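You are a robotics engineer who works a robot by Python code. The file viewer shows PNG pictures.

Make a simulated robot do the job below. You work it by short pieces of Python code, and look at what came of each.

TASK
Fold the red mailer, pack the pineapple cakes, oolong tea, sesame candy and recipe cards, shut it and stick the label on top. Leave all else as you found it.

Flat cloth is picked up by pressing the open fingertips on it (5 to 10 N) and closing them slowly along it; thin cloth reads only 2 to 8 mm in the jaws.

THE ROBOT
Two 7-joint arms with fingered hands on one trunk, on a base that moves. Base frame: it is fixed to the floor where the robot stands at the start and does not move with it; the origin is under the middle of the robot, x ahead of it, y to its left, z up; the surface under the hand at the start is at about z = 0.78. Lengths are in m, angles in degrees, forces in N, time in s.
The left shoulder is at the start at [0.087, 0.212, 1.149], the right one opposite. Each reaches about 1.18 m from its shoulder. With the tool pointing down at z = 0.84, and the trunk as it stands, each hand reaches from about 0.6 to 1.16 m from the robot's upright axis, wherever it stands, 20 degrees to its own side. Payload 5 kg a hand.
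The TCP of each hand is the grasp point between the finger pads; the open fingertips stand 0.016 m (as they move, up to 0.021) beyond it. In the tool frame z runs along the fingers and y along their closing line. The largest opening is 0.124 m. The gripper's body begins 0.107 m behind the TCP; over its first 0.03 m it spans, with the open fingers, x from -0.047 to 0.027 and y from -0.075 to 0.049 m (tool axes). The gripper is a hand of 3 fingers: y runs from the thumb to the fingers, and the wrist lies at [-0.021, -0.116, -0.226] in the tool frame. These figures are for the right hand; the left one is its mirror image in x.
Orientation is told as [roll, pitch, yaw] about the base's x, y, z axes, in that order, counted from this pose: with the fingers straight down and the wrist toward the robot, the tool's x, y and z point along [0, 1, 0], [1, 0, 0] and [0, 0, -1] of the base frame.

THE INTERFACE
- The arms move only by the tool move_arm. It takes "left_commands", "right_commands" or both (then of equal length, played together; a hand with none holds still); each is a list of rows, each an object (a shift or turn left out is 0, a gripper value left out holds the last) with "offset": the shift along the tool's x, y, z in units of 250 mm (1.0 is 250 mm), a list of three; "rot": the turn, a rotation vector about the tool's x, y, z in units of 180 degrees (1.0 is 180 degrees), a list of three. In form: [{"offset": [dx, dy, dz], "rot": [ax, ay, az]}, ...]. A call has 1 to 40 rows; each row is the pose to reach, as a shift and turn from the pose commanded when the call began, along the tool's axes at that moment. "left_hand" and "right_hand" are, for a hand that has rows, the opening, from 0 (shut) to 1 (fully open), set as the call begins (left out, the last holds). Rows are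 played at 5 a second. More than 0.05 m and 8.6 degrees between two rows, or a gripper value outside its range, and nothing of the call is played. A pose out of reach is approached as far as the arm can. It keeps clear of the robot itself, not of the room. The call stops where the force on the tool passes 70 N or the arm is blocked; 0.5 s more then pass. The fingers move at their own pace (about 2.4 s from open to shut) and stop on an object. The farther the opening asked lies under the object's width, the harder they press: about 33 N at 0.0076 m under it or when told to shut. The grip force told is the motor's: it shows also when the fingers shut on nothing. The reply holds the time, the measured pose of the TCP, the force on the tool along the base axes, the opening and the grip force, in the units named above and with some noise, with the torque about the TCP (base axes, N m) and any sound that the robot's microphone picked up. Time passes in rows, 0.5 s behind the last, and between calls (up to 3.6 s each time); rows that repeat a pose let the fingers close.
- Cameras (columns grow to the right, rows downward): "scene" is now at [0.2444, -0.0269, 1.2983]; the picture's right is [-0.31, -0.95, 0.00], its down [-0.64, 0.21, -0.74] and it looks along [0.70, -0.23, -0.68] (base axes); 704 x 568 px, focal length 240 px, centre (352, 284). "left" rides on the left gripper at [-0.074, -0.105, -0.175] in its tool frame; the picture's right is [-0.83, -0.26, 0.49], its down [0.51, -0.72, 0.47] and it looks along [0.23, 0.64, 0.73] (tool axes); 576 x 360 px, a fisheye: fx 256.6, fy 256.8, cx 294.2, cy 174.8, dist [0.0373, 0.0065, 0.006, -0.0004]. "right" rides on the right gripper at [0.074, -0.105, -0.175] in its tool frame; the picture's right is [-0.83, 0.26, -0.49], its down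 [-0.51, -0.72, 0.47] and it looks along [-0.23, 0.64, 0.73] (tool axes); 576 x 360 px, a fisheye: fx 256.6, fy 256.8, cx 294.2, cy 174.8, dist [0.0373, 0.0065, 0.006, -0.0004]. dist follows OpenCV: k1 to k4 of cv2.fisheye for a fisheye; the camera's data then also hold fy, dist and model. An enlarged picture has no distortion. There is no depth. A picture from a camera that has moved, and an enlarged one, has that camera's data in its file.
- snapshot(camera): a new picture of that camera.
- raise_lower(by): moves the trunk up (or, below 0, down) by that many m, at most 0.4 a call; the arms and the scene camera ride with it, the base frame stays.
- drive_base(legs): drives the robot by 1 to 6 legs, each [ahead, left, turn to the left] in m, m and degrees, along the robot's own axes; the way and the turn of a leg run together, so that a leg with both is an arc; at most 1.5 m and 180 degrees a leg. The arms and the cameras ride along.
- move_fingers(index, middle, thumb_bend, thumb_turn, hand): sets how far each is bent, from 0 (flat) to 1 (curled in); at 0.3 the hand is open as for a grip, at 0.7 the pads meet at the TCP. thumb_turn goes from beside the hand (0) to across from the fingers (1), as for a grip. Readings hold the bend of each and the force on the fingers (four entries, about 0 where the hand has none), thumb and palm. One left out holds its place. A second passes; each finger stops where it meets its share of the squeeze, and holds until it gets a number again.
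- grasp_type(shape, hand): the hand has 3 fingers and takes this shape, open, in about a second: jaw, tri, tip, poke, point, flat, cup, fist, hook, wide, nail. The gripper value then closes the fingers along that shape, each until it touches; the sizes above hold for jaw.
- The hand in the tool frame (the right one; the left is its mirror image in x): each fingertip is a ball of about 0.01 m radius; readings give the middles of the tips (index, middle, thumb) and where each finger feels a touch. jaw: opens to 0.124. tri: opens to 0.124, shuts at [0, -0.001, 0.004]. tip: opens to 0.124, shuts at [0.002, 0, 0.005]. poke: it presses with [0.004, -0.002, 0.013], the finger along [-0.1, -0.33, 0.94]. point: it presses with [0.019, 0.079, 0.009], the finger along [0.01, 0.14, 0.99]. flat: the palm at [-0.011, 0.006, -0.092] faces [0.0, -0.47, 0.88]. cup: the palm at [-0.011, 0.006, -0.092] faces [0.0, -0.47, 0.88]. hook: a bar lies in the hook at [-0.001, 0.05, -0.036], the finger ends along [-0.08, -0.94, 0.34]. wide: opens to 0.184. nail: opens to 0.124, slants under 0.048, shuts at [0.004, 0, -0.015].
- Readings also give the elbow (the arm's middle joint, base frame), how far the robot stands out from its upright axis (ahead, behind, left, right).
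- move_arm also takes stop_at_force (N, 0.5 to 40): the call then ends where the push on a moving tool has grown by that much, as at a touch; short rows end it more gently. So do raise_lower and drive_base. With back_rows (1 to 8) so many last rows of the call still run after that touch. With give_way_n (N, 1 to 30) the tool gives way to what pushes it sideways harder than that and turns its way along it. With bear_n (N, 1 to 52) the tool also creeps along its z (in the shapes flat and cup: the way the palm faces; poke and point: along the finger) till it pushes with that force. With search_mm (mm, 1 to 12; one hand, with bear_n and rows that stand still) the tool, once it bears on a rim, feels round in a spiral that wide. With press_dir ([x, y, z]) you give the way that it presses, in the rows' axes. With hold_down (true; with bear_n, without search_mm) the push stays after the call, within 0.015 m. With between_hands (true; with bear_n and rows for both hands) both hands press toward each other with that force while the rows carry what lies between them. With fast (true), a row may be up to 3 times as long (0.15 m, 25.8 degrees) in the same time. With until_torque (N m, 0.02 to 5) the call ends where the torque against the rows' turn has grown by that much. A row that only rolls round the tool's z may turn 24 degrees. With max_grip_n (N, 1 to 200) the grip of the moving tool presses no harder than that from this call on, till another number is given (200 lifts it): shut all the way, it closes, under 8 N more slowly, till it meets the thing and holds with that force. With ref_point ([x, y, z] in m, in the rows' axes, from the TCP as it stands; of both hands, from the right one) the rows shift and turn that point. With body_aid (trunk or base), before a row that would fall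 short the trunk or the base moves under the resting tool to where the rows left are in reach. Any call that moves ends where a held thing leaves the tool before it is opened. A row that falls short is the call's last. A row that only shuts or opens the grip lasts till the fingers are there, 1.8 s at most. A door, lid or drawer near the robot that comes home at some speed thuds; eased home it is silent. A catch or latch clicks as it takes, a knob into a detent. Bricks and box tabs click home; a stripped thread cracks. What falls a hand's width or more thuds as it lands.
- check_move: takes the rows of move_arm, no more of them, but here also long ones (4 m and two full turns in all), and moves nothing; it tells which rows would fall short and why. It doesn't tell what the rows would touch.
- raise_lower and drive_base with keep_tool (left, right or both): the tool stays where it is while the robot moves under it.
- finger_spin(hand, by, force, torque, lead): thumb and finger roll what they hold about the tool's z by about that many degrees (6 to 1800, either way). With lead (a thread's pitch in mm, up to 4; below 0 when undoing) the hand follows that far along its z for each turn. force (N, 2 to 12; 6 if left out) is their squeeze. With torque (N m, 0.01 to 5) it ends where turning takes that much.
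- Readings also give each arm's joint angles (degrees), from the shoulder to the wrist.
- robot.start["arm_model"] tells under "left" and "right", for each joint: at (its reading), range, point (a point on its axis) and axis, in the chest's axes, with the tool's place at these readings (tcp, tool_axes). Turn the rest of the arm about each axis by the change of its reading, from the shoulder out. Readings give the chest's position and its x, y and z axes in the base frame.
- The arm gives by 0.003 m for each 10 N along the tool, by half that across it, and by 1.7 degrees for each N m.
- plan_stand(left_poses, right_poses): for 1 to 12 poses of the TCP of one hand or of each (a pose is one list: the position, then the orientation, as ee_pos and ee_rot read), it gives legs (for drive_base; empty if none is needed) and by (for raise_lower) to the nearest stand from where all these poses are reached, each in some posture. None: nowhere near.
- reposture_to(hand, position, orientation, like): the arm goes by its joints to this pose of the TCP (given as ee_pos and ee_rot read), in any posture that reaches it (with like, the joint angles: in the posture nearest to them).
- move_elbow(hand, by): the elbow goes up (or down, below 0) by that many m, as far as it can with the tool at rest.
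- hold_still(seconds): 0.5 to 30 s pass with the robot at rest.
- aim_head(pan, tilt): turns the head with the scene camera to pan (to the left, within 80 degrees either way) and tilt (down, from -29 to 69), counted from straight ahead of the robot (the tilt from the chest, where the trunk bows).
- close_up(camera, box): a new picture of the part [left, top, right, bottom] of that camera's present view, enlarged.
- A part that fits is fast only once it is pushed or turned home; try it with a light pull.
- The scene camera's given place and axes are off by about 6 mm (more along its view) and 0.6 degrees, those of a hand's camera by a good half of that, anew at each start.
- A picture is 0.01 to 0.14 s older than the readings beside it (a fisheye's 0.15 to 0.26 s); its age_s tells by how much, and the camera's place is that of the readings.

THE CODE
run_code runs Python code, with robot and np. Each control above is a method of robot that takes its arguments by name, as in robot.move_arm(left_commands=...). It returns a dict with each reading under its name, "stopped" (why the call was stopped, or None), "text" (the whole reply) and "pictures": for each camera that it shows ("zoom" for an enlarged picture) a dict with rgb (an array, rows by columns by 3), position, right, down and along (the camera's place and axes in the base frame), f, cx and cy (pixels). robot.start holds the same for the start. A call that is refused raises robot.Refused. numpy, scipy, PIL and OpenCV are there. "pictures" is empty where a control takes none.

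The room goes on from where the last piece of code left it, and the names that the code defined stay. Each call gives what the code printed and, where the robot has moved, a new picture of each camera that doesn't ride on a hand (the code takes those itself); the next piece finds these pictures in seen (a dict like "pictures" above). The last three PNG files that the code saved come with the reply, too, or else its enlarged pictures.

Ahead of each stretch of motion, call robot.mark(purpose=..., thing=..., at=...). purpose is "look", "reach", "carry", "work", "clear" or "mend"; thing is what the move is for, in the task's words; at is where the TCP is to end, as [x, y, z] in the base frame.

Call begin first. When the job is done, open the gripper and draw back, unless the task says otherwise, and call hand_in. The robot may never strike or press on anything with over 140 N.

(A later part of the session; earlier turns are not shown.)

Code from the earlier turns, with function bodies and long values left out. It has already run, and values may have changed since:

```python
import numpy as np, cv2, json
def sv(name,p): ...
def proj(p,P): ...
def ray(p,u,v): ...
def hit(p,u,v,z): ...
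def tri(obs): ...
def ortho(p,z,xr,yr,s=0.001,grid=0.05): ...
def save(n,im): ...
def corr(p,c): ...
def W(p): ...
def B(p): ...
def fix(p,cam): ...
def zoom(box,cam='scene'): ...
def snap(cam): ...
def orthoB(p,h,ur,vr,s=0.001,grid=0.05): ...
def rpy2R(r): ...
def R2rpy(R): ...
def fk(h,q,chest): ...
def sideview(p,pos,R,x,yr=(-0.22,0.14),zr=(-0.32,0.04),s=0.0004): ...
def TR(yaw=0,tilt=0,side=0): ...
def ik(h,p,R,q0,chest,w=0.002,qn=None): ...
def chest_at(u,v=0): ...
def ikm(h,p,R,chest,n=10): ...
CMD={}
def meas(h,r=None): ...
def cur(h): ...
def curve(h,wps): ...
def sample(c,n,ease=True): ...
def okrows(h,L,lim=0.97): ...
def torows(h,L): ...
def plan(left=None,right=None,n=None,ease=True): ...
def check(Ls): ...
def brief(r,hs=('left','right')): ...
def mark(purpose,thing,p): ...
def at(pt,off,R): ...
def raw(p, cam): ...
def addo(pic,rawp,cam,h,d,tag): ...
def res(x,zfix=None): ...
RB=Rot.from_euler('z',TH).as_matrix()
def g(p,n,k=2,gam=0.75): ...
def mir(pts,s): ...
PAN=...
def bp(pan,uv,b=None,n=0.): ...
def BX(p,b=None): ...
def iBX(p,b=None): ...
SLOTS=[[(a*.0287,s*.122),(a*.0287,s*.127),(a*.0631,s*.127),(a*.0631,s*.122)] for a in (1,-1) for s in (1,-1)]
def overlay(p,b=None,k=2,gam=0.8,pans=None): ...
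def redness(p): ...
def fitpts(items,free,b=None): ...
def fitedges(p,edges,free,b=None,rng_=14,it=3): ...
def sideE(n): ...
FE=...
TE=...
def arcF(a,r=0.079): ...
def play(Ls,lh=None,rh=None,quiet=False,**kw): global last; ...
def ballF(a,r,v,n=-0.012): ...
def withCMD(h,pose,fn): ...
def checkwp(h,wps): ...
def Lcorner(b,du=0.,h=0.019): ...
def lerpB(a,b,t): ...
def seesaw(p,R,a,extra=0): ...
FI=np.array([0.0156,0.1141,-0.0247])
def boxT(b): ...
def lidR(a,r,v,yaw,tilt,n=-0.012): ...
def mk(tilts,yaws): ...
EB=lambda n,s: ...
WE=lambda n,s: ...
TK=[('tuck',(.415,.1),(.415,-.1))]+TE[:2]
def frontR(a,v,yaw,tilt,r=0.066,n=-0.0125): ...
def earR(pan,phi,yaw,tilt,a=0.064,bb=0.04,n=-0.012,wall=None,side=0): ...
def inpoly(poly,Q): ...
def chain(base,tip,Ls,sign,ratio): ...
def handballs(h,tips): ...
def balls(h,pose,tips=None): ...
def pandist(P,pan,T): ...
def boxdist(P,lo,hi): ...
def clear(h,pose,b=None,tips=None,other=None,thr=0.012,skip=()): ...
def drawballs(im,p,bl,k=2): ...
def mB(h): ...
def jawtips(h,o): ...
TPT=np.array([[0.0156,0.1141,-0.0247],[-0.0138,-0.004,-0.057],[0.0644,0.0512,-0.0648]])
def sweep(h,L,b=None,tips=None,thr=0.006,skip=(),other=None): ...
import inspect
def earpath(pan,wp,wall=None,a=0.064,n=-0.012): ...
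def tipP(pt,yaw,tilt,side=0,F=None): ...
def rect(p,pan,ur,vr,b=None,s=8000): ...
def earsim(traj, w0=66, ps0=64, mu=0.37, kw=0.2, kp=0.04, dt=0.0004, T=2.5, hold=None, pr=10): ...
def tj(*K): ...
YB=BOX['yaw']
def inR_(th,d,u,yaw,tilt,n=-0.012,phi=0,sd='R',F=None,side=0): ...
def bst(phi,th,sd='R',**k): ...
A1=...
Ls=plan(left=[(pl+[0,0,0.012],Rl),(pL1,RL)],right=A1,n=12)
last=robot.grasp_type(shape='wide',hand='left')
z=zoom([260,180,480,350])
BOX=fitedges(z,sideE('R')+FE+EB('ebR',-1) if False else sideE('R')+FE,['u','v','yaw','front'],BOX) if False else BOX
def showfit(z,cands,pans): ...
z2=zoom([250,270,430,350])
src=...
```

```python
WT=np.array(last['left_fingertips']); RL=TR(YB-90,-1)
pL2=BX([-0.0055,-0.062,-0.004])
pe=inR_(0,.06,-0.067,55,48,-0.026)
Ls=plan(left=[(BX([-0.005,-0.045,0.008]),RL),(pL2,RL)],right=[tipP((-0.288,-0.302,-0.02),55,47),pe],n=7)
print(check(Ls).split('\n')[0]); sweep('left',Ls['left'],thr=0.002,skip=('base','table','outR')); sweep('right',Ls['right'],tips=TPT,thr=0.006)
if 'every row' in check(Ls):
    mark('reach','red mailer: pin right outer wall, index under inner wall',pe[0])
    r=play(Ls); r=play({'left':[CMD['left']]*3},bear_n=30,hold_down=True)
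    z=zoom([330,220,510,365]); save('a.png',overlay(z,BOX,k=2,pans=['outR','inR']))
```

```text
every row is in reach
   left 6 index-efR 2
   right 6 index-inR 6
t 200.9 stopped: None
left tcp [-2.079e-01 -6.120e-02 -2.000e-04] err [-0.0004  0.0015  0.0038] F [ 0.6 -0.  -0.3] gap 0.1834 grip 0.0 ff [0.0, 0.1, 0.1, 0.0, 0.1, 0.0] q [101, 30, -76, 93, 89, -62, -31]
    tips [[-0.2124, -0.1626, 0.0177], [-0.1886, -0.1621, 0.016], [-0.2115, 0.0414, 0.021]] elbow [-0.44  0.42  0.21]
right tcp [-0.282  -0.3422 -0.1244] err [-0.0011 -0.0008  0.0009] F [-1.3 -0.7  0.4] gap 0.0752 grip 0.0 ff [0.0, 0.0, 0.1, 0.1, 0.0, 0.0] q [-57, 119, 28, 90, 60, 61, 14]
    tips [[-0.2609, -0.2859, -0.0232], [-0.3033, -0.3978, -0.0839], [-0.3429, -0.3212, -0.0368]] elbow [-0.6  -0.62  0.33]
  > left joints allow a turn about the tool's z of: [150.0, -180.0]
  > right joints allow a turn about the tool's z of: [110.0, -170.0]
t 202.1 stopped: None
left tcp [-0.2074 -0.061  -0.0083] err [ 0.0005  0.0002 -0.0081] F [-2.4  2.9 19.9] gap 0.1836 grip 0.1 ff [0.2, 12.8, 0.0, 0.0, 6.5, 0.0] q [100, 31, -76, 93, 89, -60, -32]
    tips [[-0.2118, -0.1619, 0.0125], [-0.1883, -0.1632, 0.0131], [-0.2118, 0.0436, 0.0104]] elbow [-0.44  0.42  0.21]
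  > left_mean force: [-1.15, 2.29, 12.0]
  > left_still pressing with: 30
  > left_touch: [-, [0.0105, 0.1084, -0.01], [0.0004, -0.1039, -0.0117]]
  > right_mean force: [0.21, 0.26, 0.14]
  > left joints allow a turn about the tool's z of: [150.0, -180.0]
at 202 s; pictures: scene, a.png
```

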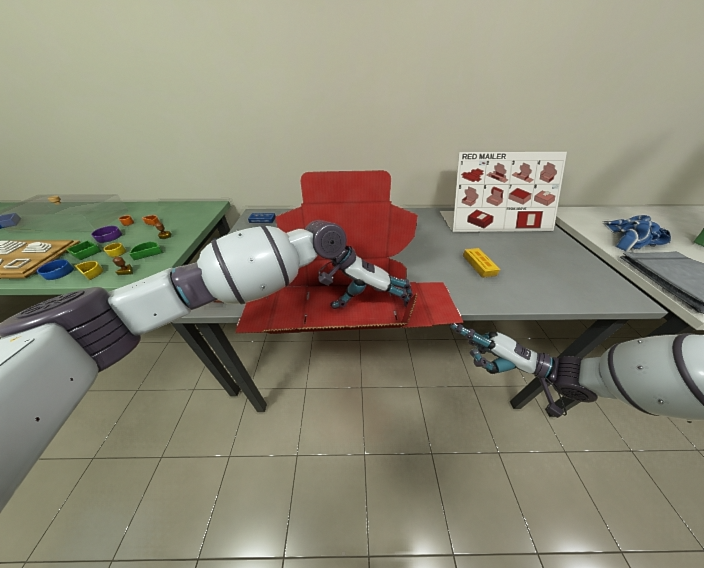

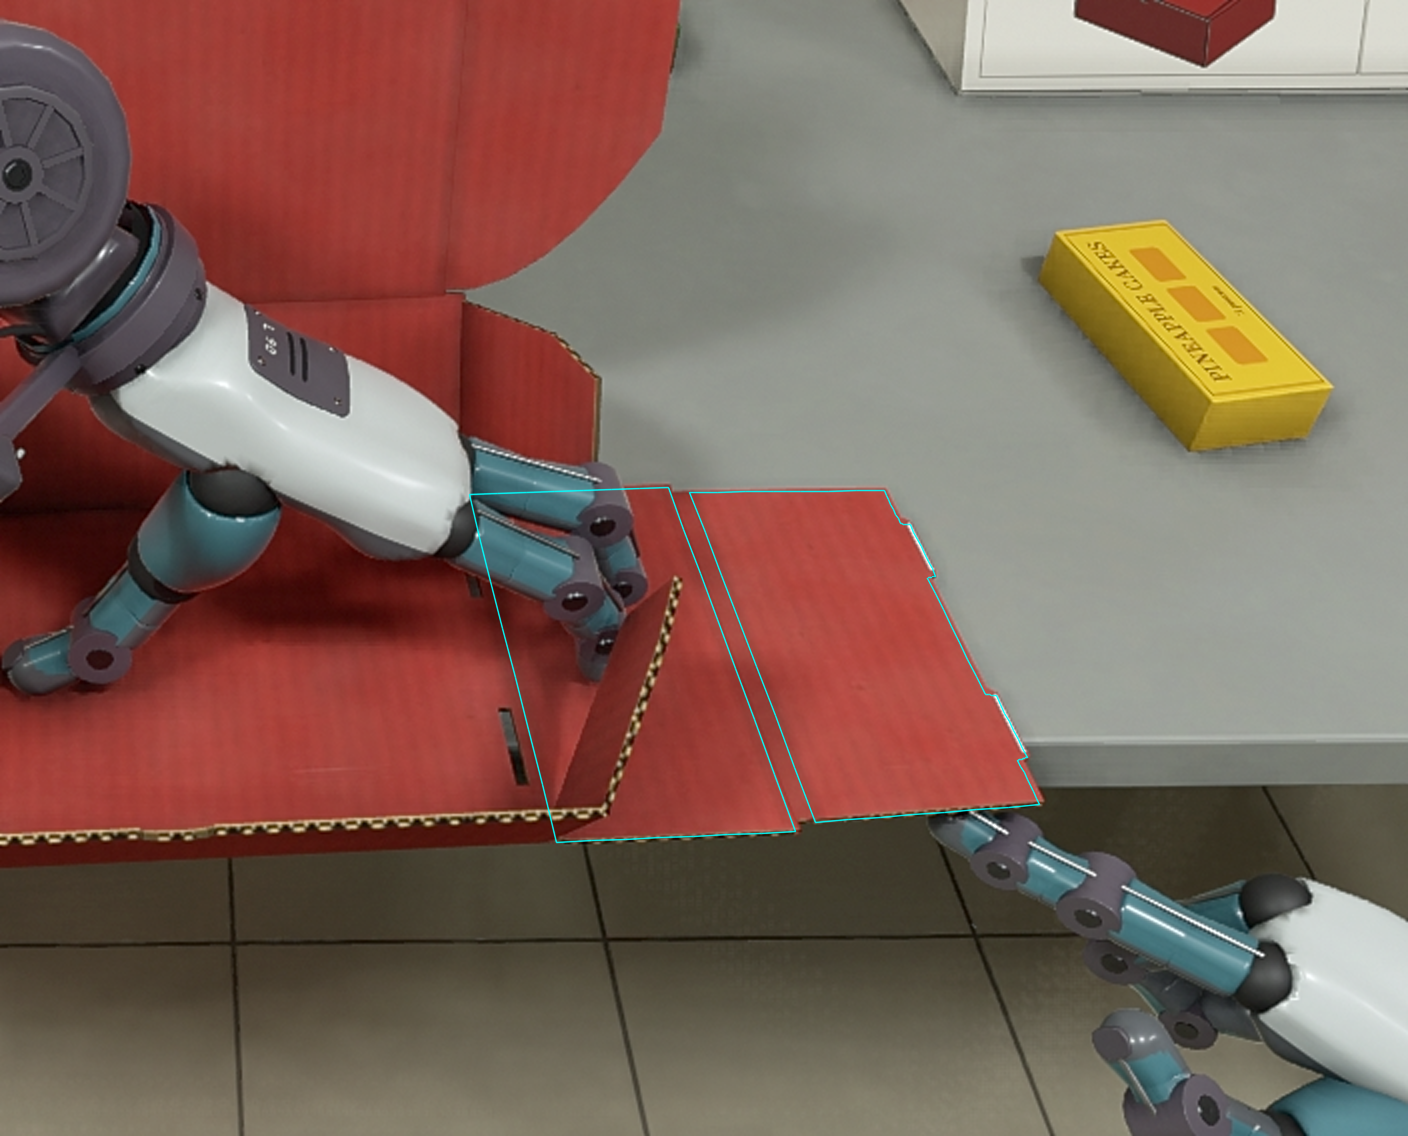

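```python
ARC=((4,.06,-0.067,55,48,-0.016),(22,.06,-0.064,55,42,-0.013),(50,.062,-0.058,62,28,-0.012),(90,.064,-0.05,74,16,-0.012),(128,.064,-0.046,82,8,-0.012))
P=[inR_(*a) for a in ARC]; Ls=plan(right=P,n=16); c=check(Ls).split('\n')[0]; print(c)
if 'every row' in c:
    mark('work','red mailer: crease the right inner wall',P[-1][0]); r=play(Ls); brief(r,['left'])
    z=zoom([330,220,510,365]); save('a.png',overlay(z,bst(0,128),k=2,pans=['outR','inR']))
```

```text
every row is in reach
t 206.3 stopped: None
right tcp [-0.2435 -0.3016  0.027 ] err [-0.0006 -0.0011  0.0003] F [-1.3 -0.9  1. ] gap 0.075 grip 0.5 ff [1.3, 0.0, 0.1, 0.0, 0.0, 0.0] q [-20, 141, 9, 97, 20, 42, 57]
    tips [[-0.2433, -0.191, 0.0675], [-0.2317, -0.3218, 0.0951], [-0.299, -0.2509, 0.1056]] elbow [-0.53 -0.51  0.57]
  > left_still pressing with: 30
  > left_touch: [-, [0.0092, 0.1071, -0.0087], [0.0001, -0.1043, -0.0116]]
  > right_touch: [[0.021, 0.1263, -0.0246], -, -]
  > right joints allow a turn about the tool's z of: [210.0, -360.0]
t 206.3 stopped: None
left tcp [-0.2074 -0.0614 -0.0079] err [-0.0001 -0.0003  0.0139] F [-1.   3.9 29.7] gap 0.1836 grip 0.0 ff [0.0, 18.3, 0.0, 0.1, 11.3, 0.0] q [100, 31, -76, 93, 89, -60, -33]
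    tips [[-0.2121, -0.1622, 0.0132], [-0.1878, -0.164, 0.0129], [-0.2117, 0.0432, 0.0104]] elbow [-0.44  0.42  0.2 ]
  > left_still pressing with: 30
  > left_touch: [-, [0.0092, 0.1071, -0.0087], [0.0001, -0.1043, -0.0116]]
  > right_touch: [[0.021, 0.1263, -0.0246], -, -]
  > right joints allow a turn about the tool's z of: [210.0, -360.0]
at 206 s; pictures: scene, a.png
```

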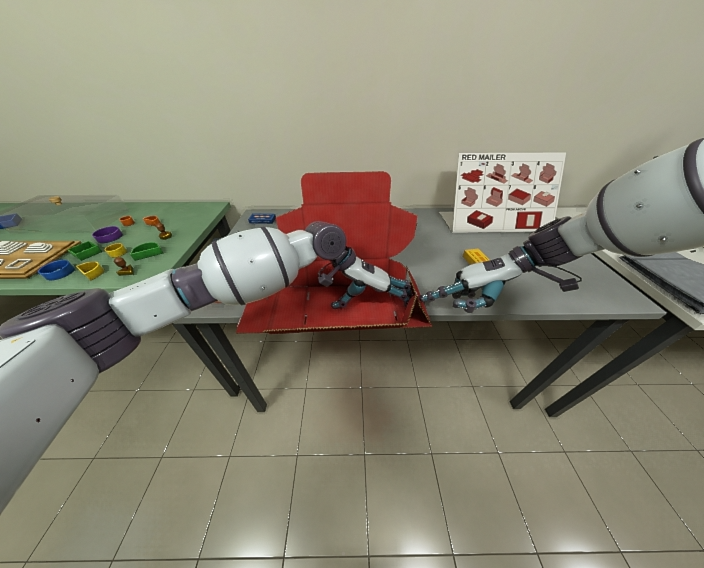

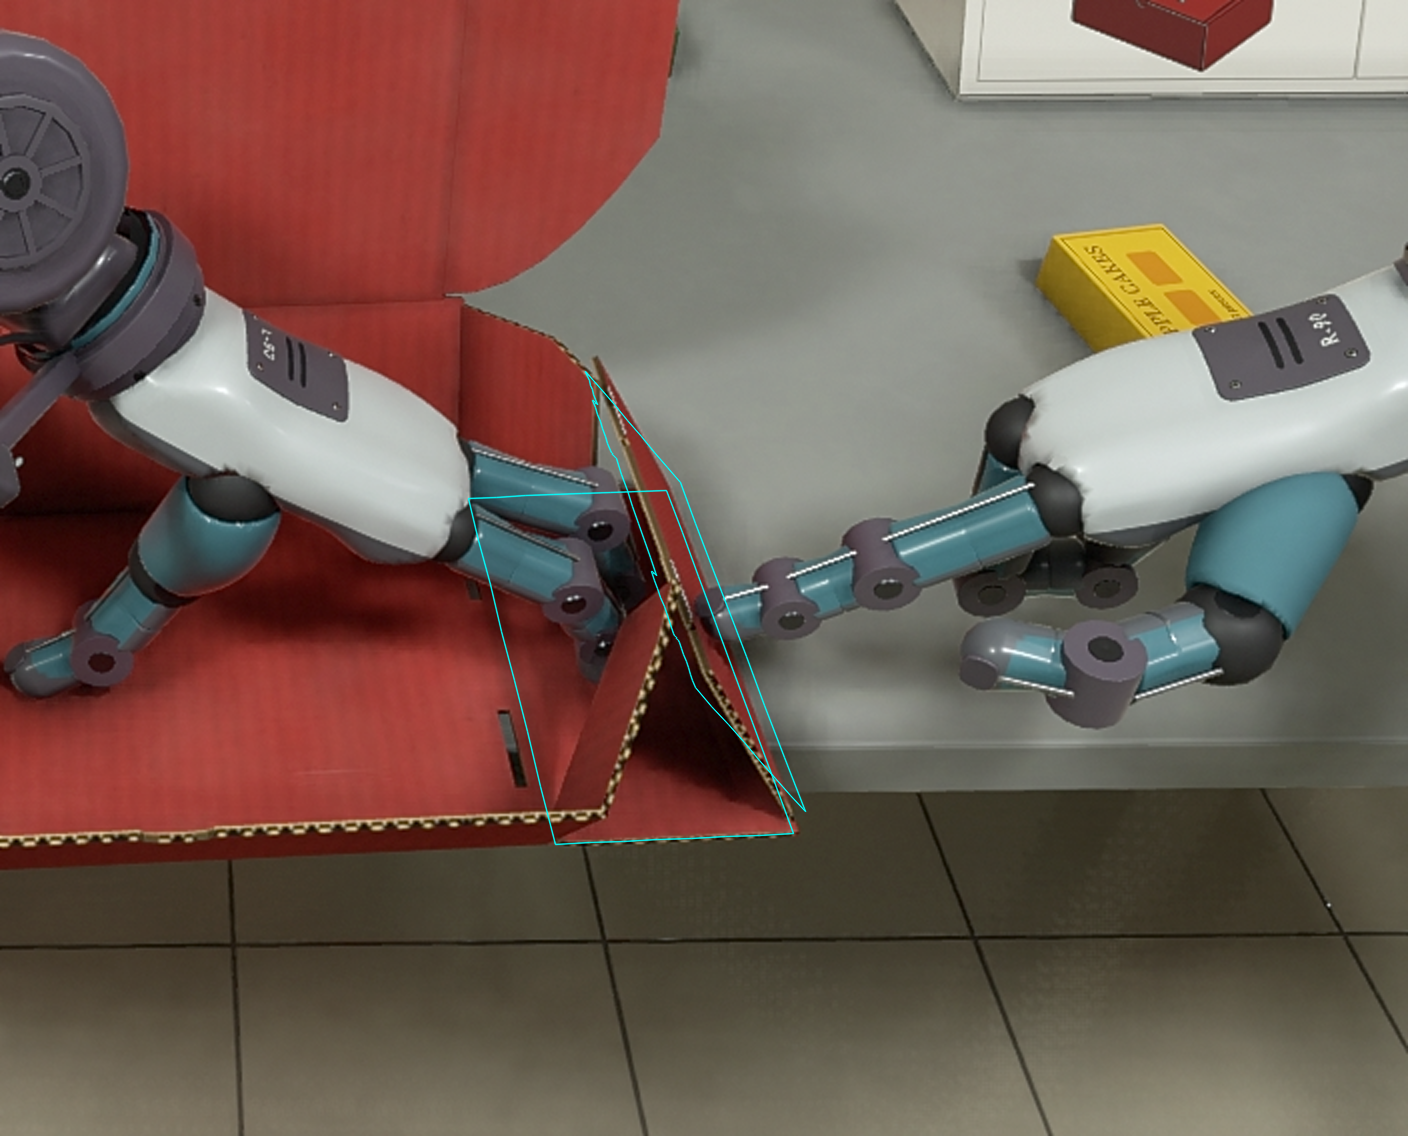

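```python
z=zoom([408,295,446,335]); 
cands=[dict(BOX,spR=a,inR=b) for a,b in ((118,0),(100,19),(60,62),(10,118))]
save('a.png',showfit(z,cands,['outR','spR','inR'])); g(z,'b.png')
```

```text
at 206 s; pictures: a.png, b.png
```

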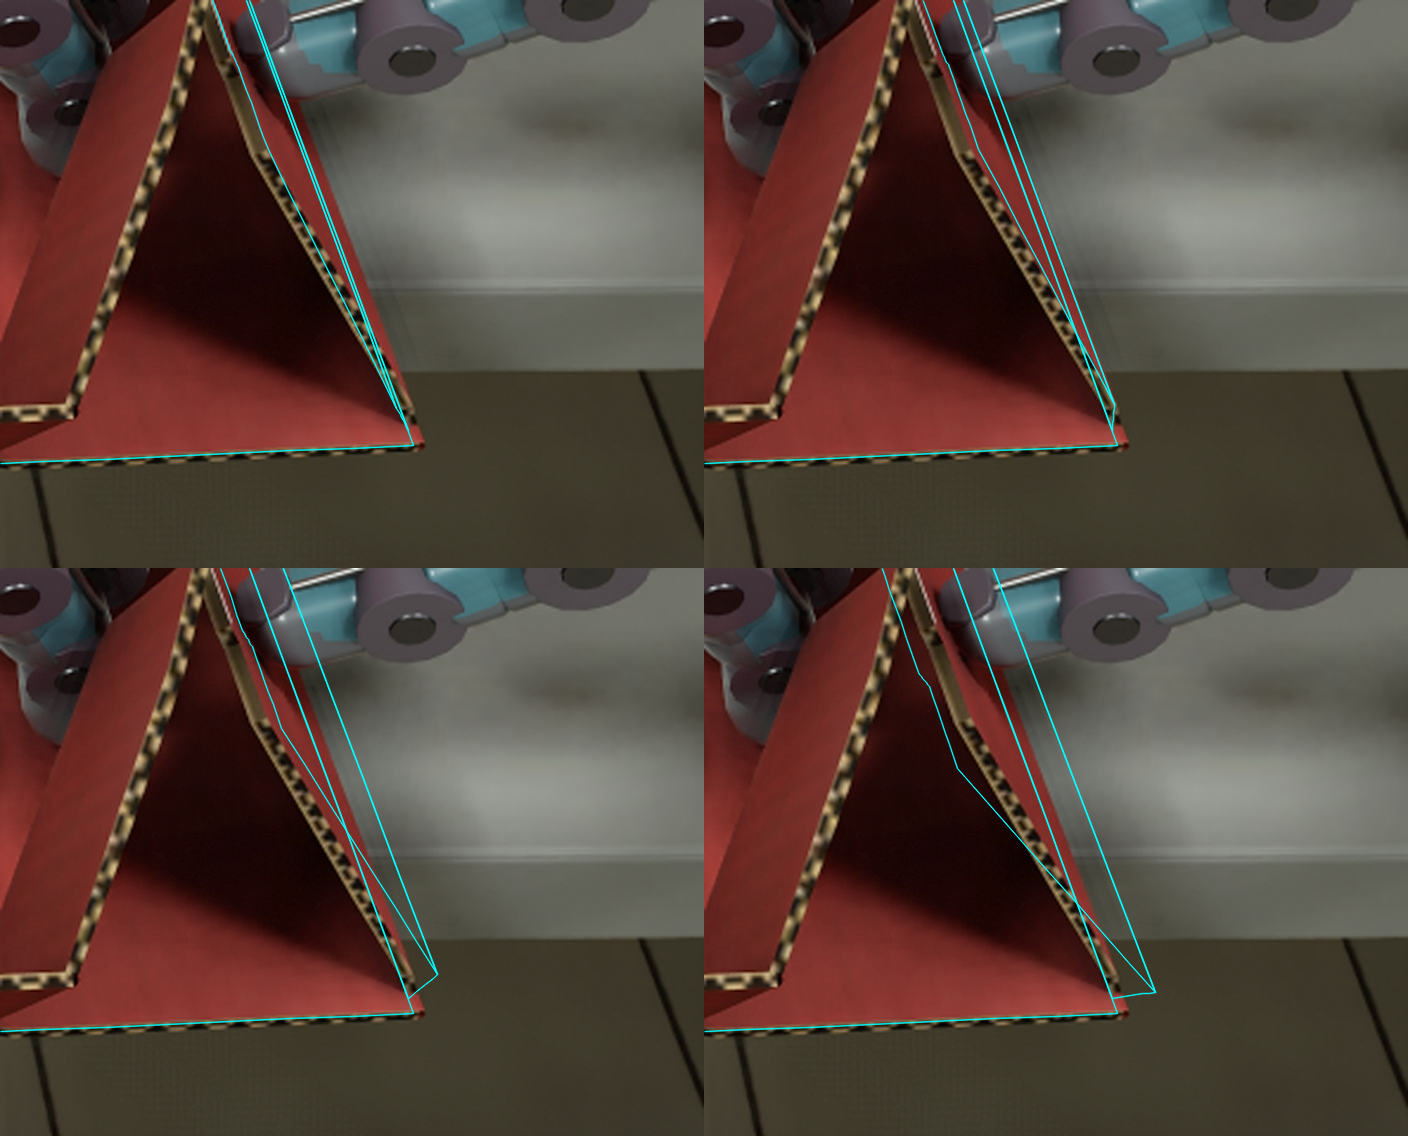

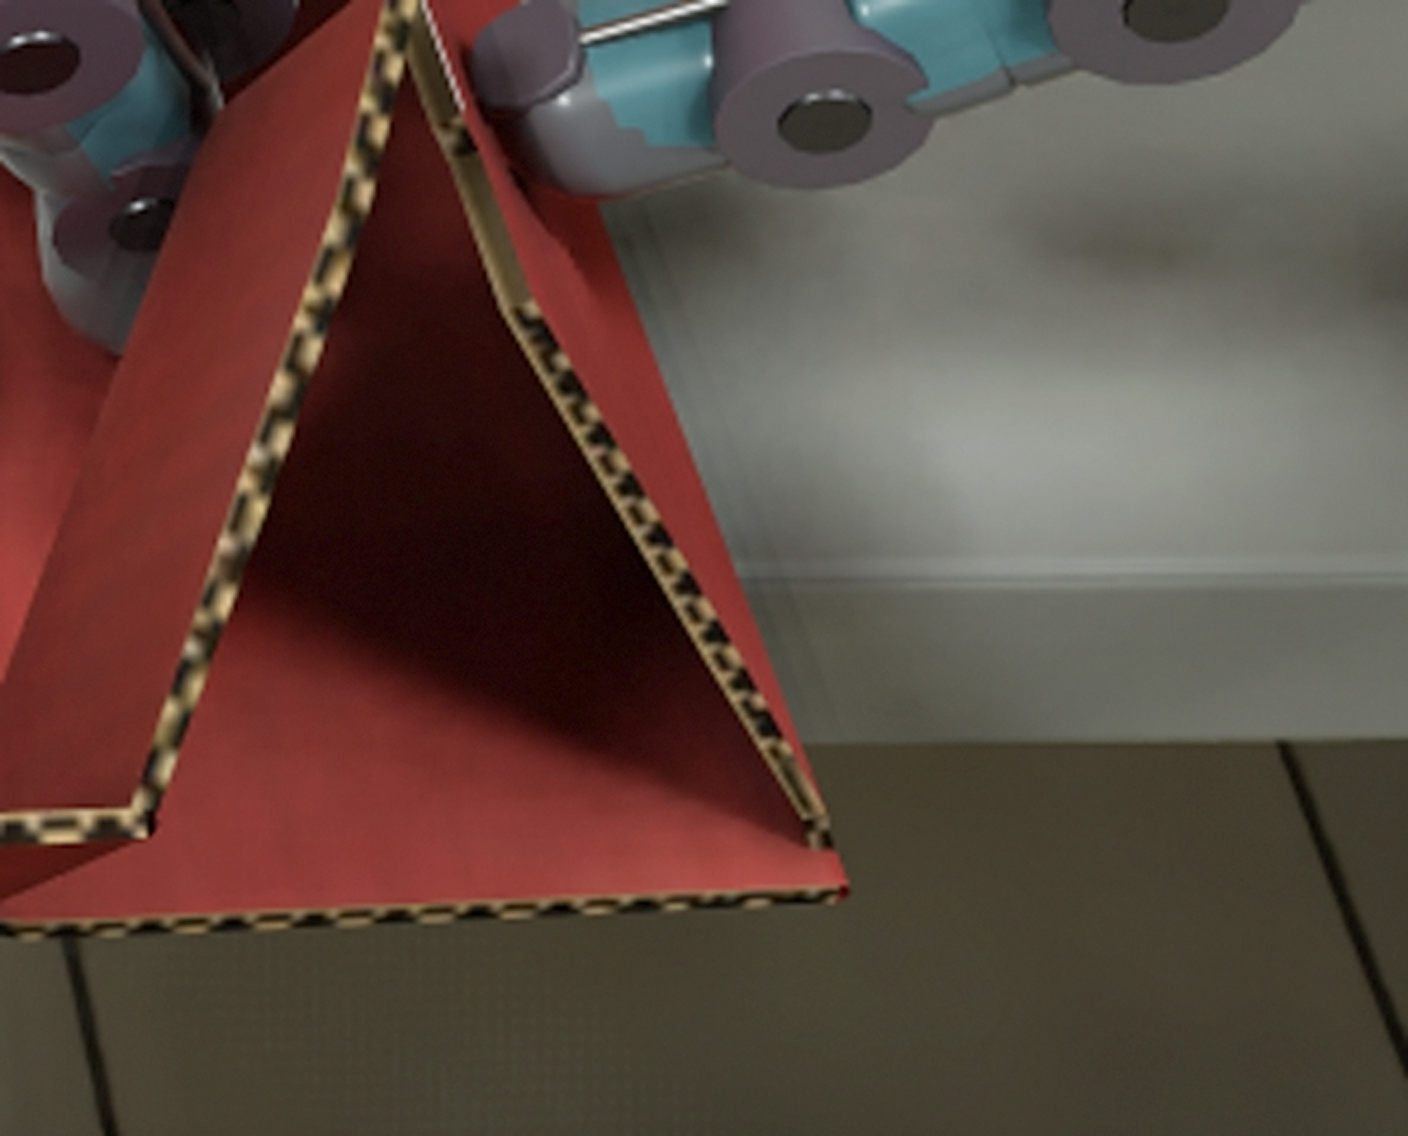

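```python
for k,s in (('R',-1),('L',1)):
    P_=PAN['out'+k]; PAN['out'+k]=(P_[0],P_[1],P_[2],[[-0.0875,0.132*s],[-0.0875,0.215*s],[0.0875,0.215*s],[0.0875,0.132*s]])
    P_=PAN['sp'+k]; PAN['sp'+k]=(P_[0],(P_[1][0],0.215*s),P_[2],[[-0.084,0.215*s],[-0.084,0.2195*s],[0.084,0.2195*s],[0.084,0.215*s]])
    P_=PAN['in'+k]; poly=[[a,(0.2195*s if abs(abs(b)-0.222)<1e-4 else b)] for a,b in P_[3]]; PAN['in'+k]=(P_[0],(P_[1][0],0.2195*s),P_[2],poly)
def outR_(phi,r_,u,yaw,tilt,n=-0.012,sd='R',F=None):
    s=-1 if sd=='R' else 1; R=TR(yaw,tilt); return at(bp('out'+sd,(u,s*(0.132+r_)),bst(phi,0,sd),n),FI if F is None else F,R),R
save('a.png',overlay(z,bst(0,121),k=1,pans=['outR','spR','inR']))
A=[inR_(100,.064,-0.055,76,14),inR_(68,.062,-0.074,68,22),tipP((-0.305,-0.272,0.045),60,34),tipP((-0.312,-0.235,-0.012),55,46),outR_(0,0.066,-0.072,55,48,-0.026)]
pl,Rl=mB('left'); pL3=BX([-0.005,0.105,-0.006]); RL=TR(YB-90,0)
Ls=plan(left=[(pl+[0,0.012,0.010],Rl),(pl+[0,0.05,0.022],RL),(pL3+[0,-0.02,0.018],RL),(pL3,RL)],right=A,n=14)
print(len(Ls['left']),check(Ls).split('\n')[0]); sweep('left',Ls['left'],bst(0,60),thr=0.003,skip=('base','table','outR','outL')); sweep('right',Ls['right'][5:],bst(0,60),tips=TPT,thr=0.006)
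ARC=((4,.066,-0.072,55,48,-0.016),(22,.066,-0.068,55,42,-0.013),(50,.066,-0.058,62,30,-0.012),(82,.066,-0.05,74,20,-0.012))
for a in ARC:
    ps=outR_(*a); print(a[0],np.round(ps[0]+RB.T@ps[1]@FI,4),clear('right',ps,bst(a[0],60),TPT,thr=0.012),'|',clear('left',(pL3,RL),bst(a[0],60),thr=0.03,skip=('base','table','outL','spL','inL')))
print(checkwp('right',A+[outR_(*a) for a in ARC]))
```

```text
14 every row is in reach
   left 0 middle-ebR 1
   left 1 middle-ebR 2, middletip-ebR 2
   left 13 thumbtip-spL 2
   right 0 indextip-inR 1
   right 8 index-outR 6
4 [-0.2686 -0.2022 -0.0094] index-outR -3, indextip-outR -3, index-spR -3, indextip-spR -2, index-inR 0, indextip-inR 1 | 
22 [-0.2647 -0.2011  0.0147] index-outR -3, indextip-outR -2, index-spR -3, indextip-spR -2, index-inR 0, indextip-inR 1 | 
50 [-0.2552 -0.1863  0.0448] indextip-outR 0, index-outR 2, index-spR 2, indextip-spR 2, index-inR 4, indextip-inR 5 | 
82 [-0.2484 -0.1555  0.0657] index-efR -11, indextip-efR -10, indextip-outR 0, index-outR 10, indextip-spR 7, index-spR 10, indextip-inR 12 | 
every row is in reach
at 206 s; pictures: scene, a.png
```

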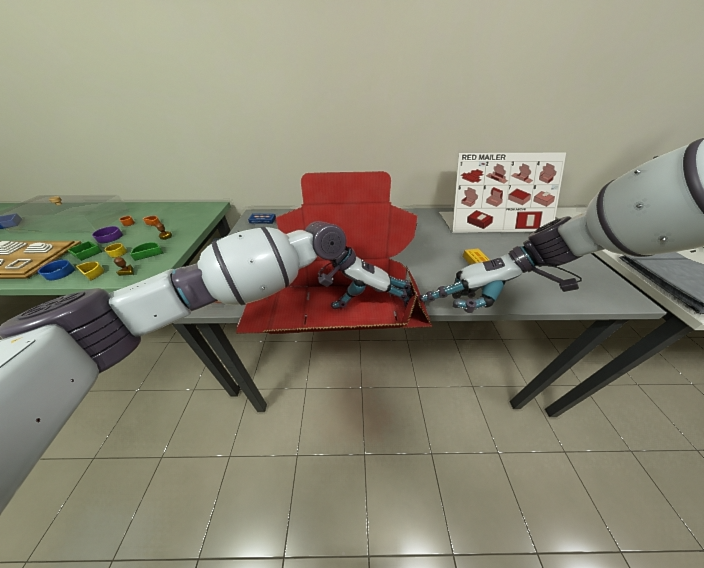

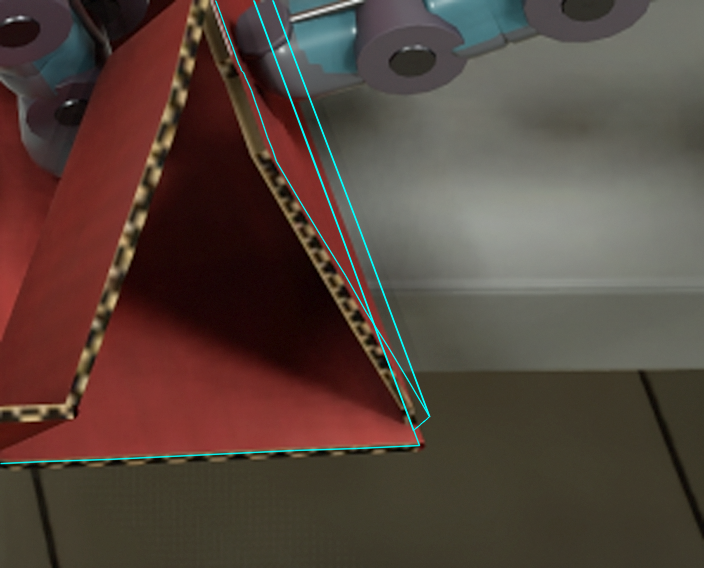

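```python
mark('reach','red mailer: index under right outer wall',A[-1][0])
r=play(Ls); r=play({'left':[CMD['left']]*3},bear_n=30,hold_down=True)
def bst(phi,th,sd='R',**k):
    b=dict(BOX,**k); t1=min(0.8*th,max(90,95-(th-120)*0.08)); b['out'+sd]=phi; b['sp'+sd]=t1; b['in'+sd]=th-t1; return b
z=zoom([330,220,510,365]); save('a.png',overlay(z,bst(0,60),k=2,pans=['outR','inR','spR']))
```

```text
t 210.3 stopped: None
left tcp [-0.2133  0.1034 -0.0032] err [ 0.0002 -0.0007  0.0028] F [ 1.3 -0.   2.8] gap 0.1836 grip 0.0 ff [0.0, 2.6, 0.0, 0.0, 0.1, 0.0] q [98, 46, -72, 97, 97, -64, -44]
    tips [[-0.2173, 0.002, 0.0147], [-0.193, 0.0021, 0.0124], [-0.2169, 0.2057, 0.0197]] elbow [-0.51  0.53  0.22]
right tcp [-0.29   -0.2595 -0.1213] err [-0.0009 -0.0018  0.004 ] F [-0.4  0.2  0.1] gap 0.0751 grip 0.1 ff [0.0, 0.0, 0.0, 0.0, 0.0, 0.0] q [-56, 123, 27, 98, 68, 56, 3]
    tips [[-0.2691, -0.2031, -0.0201], [-0.3112, -0.3151, -0.0808], [-0.351, -0.2385, -0.0337]] elbow [-0.57 -0.61  0.34]
  > left_touch: [-, [0.0157, 0.1068, -0.0079], -]
  > left joints allow a turn about the tool's z of: [140.0, -190.0]
  > right joints allow a turn about the tool's z of: [100.0, -160.0]
t 211.4 stopped: None
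left tcp [-0.2137  0.1043 -0.0081] err [-0.0002  0.0002 -0.0021] F [ 0.2  3.9 22.4] gap 0.1836 grip 0.1 ff [0.5, 14.9, 0.0, 0.0, 6.3, 0.0] q [97, 46, -72, 97, 98, -63, -45]
    tips [[-0.2179, 0.0034, 0.0124], [-0.1952, 0.0028, 0.0126], [-0.2189, 0.2093, 0.0109]] elbow [-0.51  0.53  0.22]
  > left_mean force: [-0.51, 2.31, 14.39]
  > left_still pressing with: 30
  > left_touch: [[-0.0075, 0.1011, -0.0102], [0.0127, 0.1076, -0.01], [0.0008, -0.1045, -0.0123]]
  > right_mean force: [-0.16, -0.17, -0.01]
  > left joints allow a turn about the tool's z of: [140.0, -190.0]
at 211 s; pictures: scene, a.png
```

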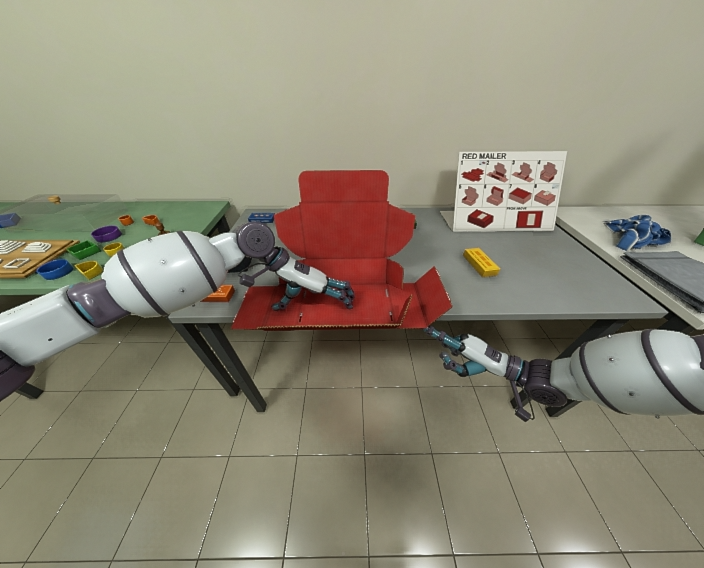

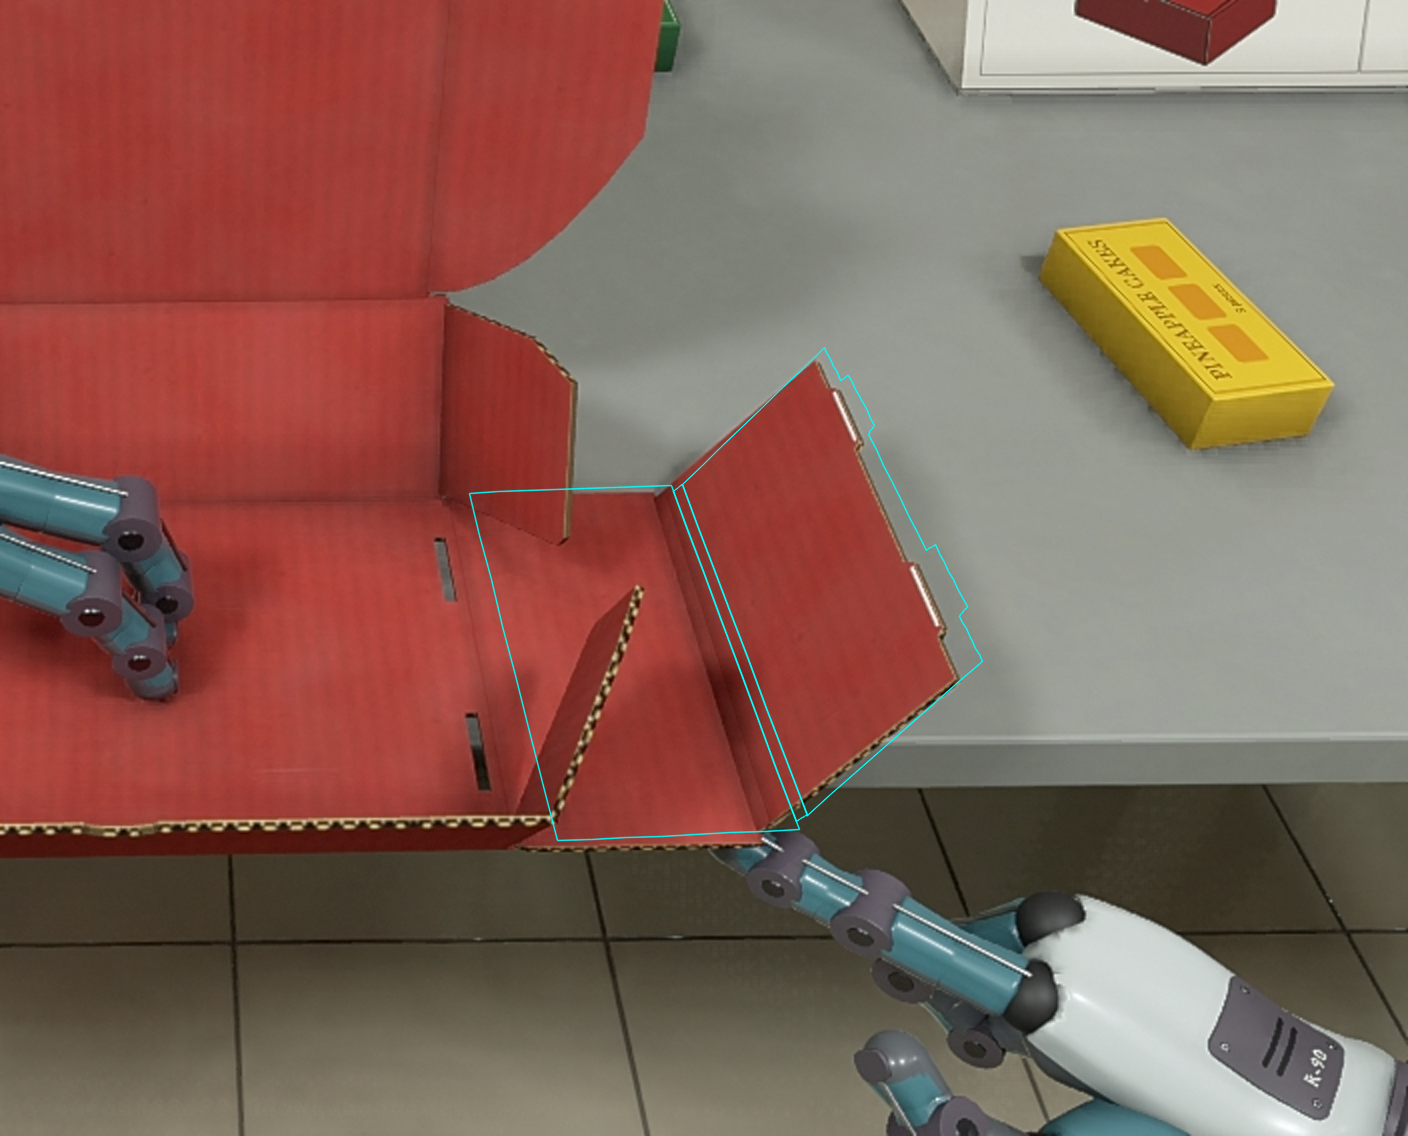

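```python
print(SLOTS)
z=zoom([220,150,470,350])
OE=lambda n,s:[('out'+n,(.0875,.15*s),(.0875,.212*s)),('out'+n,(-.0875,.15*s),(-.0875,.212*s))]
b=dict(bst(0,60),v=BOX['v']+0.012,yaw=0.5)
b=fitedges(z,sideE('L')[:1]+sideE('L')[2:]+OE('R',-1)+[('outL',(-.0875,.15),(-.0875,.212))]+TK+TE[2:]+sideE('R'),['u','v','yaw','back','lid','inR'],b,rng_=16)
save('a.png',overlay(z,b,k=2))
```

```text
[[(0.0287, 0.122), (0.0287, 0.127), (0.0631, 0.127), (0.0631, 0.122)], [(0.0287, -0.122), (0.0287, -0.127), (0.0631, -0.127), (0.0631, -0.122)], [(-0.0287, 0.122), (-0.0287, 0.127), (-0.0631, 0.127), (-0.0631, 0.122)], [(-0.0287, -0.122), (-0.0287, -0.127), (-0.0631, -0.127), (-0.0631, -0.122)]]
{'u': -0.2022, 'v': 0.0104, 'yaw': 0.2993, 'back': 66.8416, 'lid': 13.7923, 'inR': 10.1566} 112 of 117 med px 0.52
at 211 s; pictures: a.png
```

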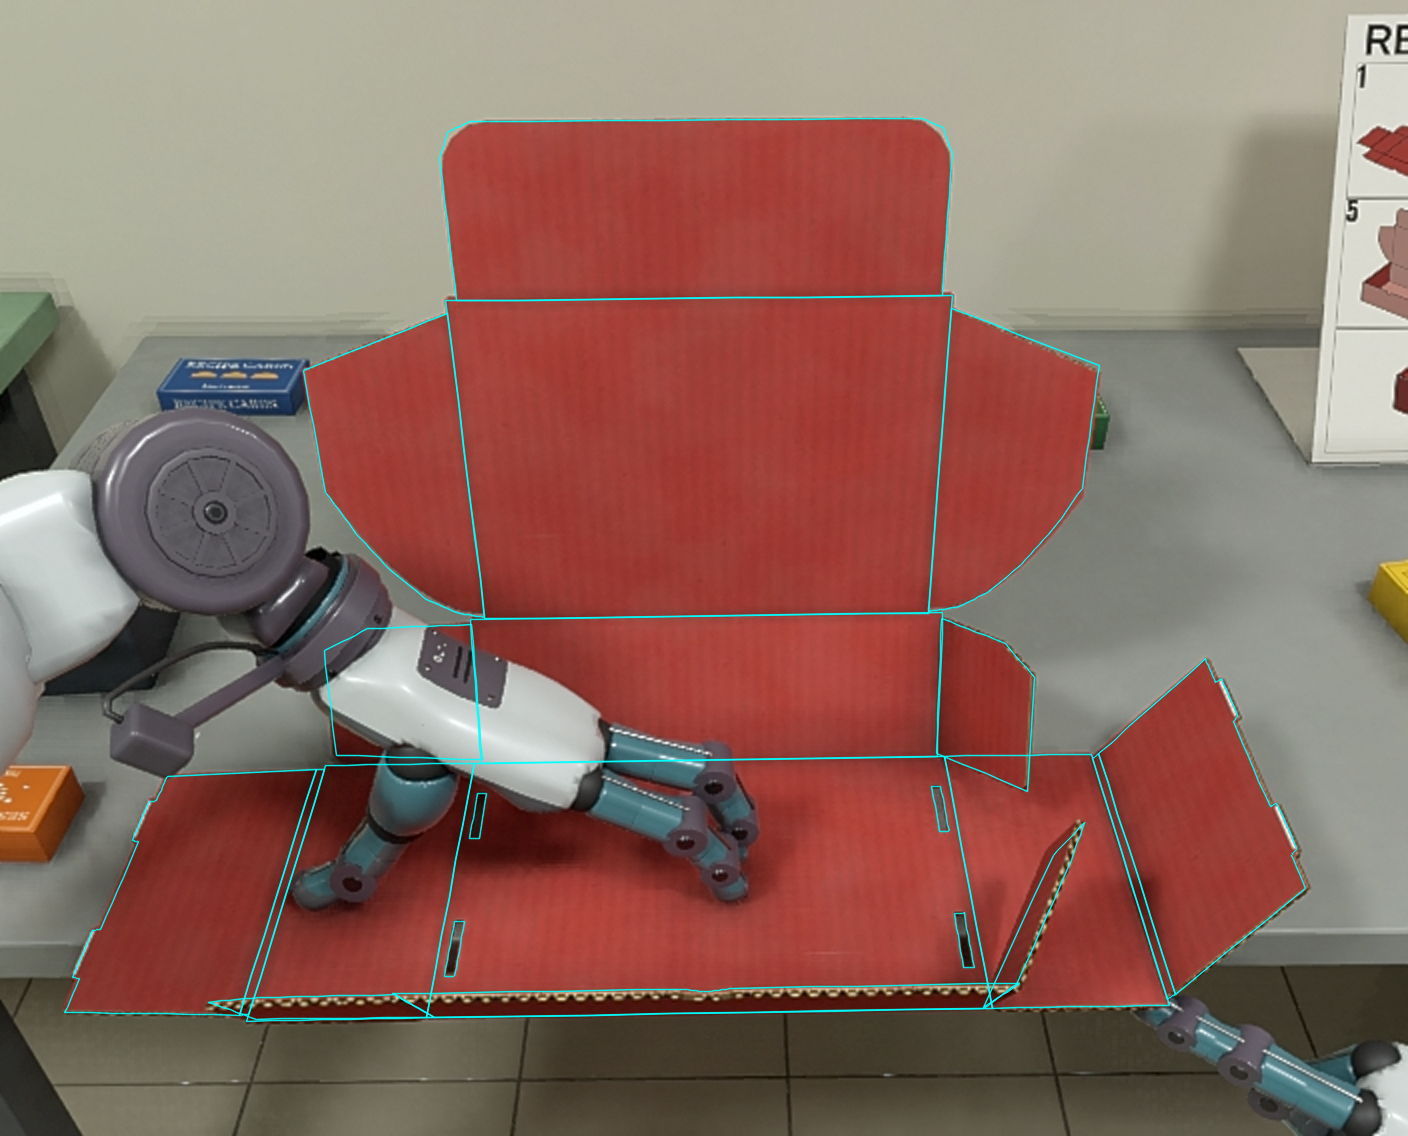

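```python
BOX.update({k:b[k] for k in ('u','v','yaw','back','lid')}); YB=BOX['yaw']
ARC=((0,.068,-0.070,55,48,-0.021),(8,.064,-0.069,55,46,-0.014),(25,.064,-0.066,55,42,-0.013),(52,.064,-0.056,62,30,-0.012),(84,.064,-0.045,74,22,-0.012))
P=[outR_(*a) for a in ARC]; Ls=plan(right=P,n=13); c=check(Ls).split('\n')[0]; print(c)
if 'every row' in c:
    mark('work','red mailer: raise right side wall',P[-1][0]); r=play(Ls); brief(r,['left'])
    z=zoom([310,210,470,340]); save('a.png',overlay(z,bst(84,58),k=2,pans=['outR','inR','front','back']))
```

```text
every row is in reach
t 214.5 stopped: None
right tcp [-0.2599 -0.2376 -0.0019] err [-0.0018  0.     -0.0007] F [-0.7 -2.8 -0.9] gap 0.0749 grip 1.2 ff [2.7, 0.1, 0.1, 0.1, 0.1, 0.0] q [-25, 138, 10, 103, 46, 40, 35]
    tips [[-0.2495, -0.1409, 0.0625], [-0.2558, -0.2748, 0.0596], [-0.3139, -0.1995, 0.0845]] elbow [-0.52 -0.53  0.53]
  > left_still pressing with: 30
  > left_touch: [-, [0.0106, 0.1067, -0.0087], [0.0005, -0.1037, -0.0119]]
  > right_touch: [[0.021, 0.1244, -0.0241], -, -]
  > right joints allow a turn about the tool's z of: [30.0, -360.0]
t 214.5 stopped: None
left tcp [-0.2123  0.1026 -0.0071] err [ 0.0013 -0.0017  0.0145] F [-1.7  5.5 30.6] gap 0.1833 grip 0.2 ff [0.0, 20.7, 0.0, 0.0, 9.6, 0.0] q [96, 46, -72, 97, 98, -62, -46]
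    tips [[-0.217, 0.0019, 0.0144], [-0.193, 0.0014, 0.0126], [-0.2173, 0.2078, 0.0108]] elbow [-0.51  0.53  0.22]
  > left_still pressing with: 30
  > left_touch: [-, [0.0106, 0.1067, -0.0087], [0.0005, -0.1037, -0.0119]]
  > right_touch: [[0.021, 0.1244, -0.0241], -, -]
  > right joints allow a turn about the tool's z of: [30.0, -360.0]
at 214 s; pictures: scene, a.png
```

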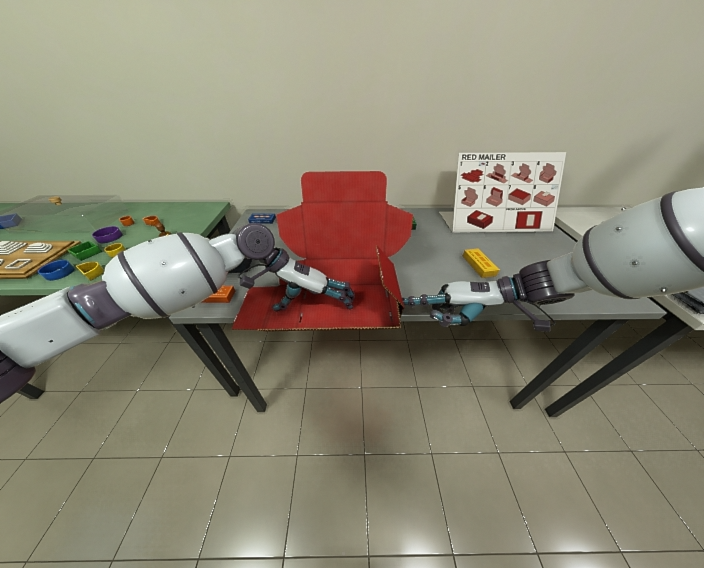

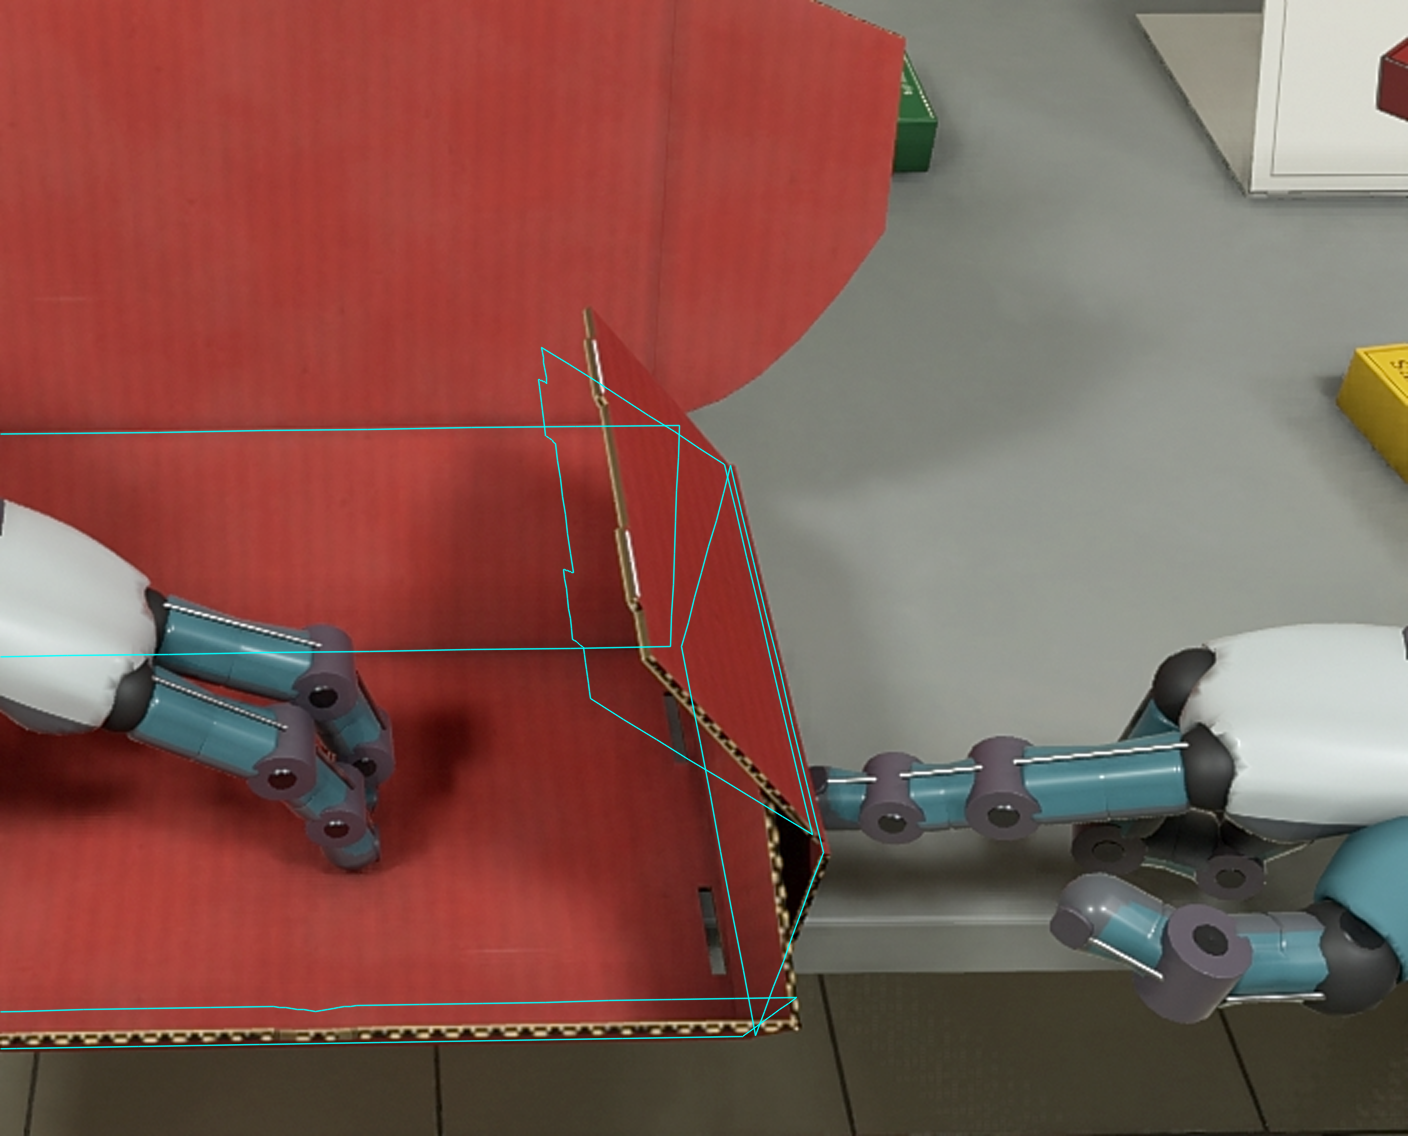

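```python
Lc=snap('left'); Rc=snap('right')
b=bst(84,44,front=55,efR=85,ebR=85,back=66)
save('a.png',np.vstack([overlay(Lc,b,k=2,pans=['none']),overlay(Lc,b,k=2,pans=['outR','inR','front','back','efR','ebR','base'])]))
zl=zoom([150,20,400,260],'left'); g(zl,'b.png'); g(Rc,'c.png')
```

```text
at 214 s; pictures: a.png, b.png, c.png
```

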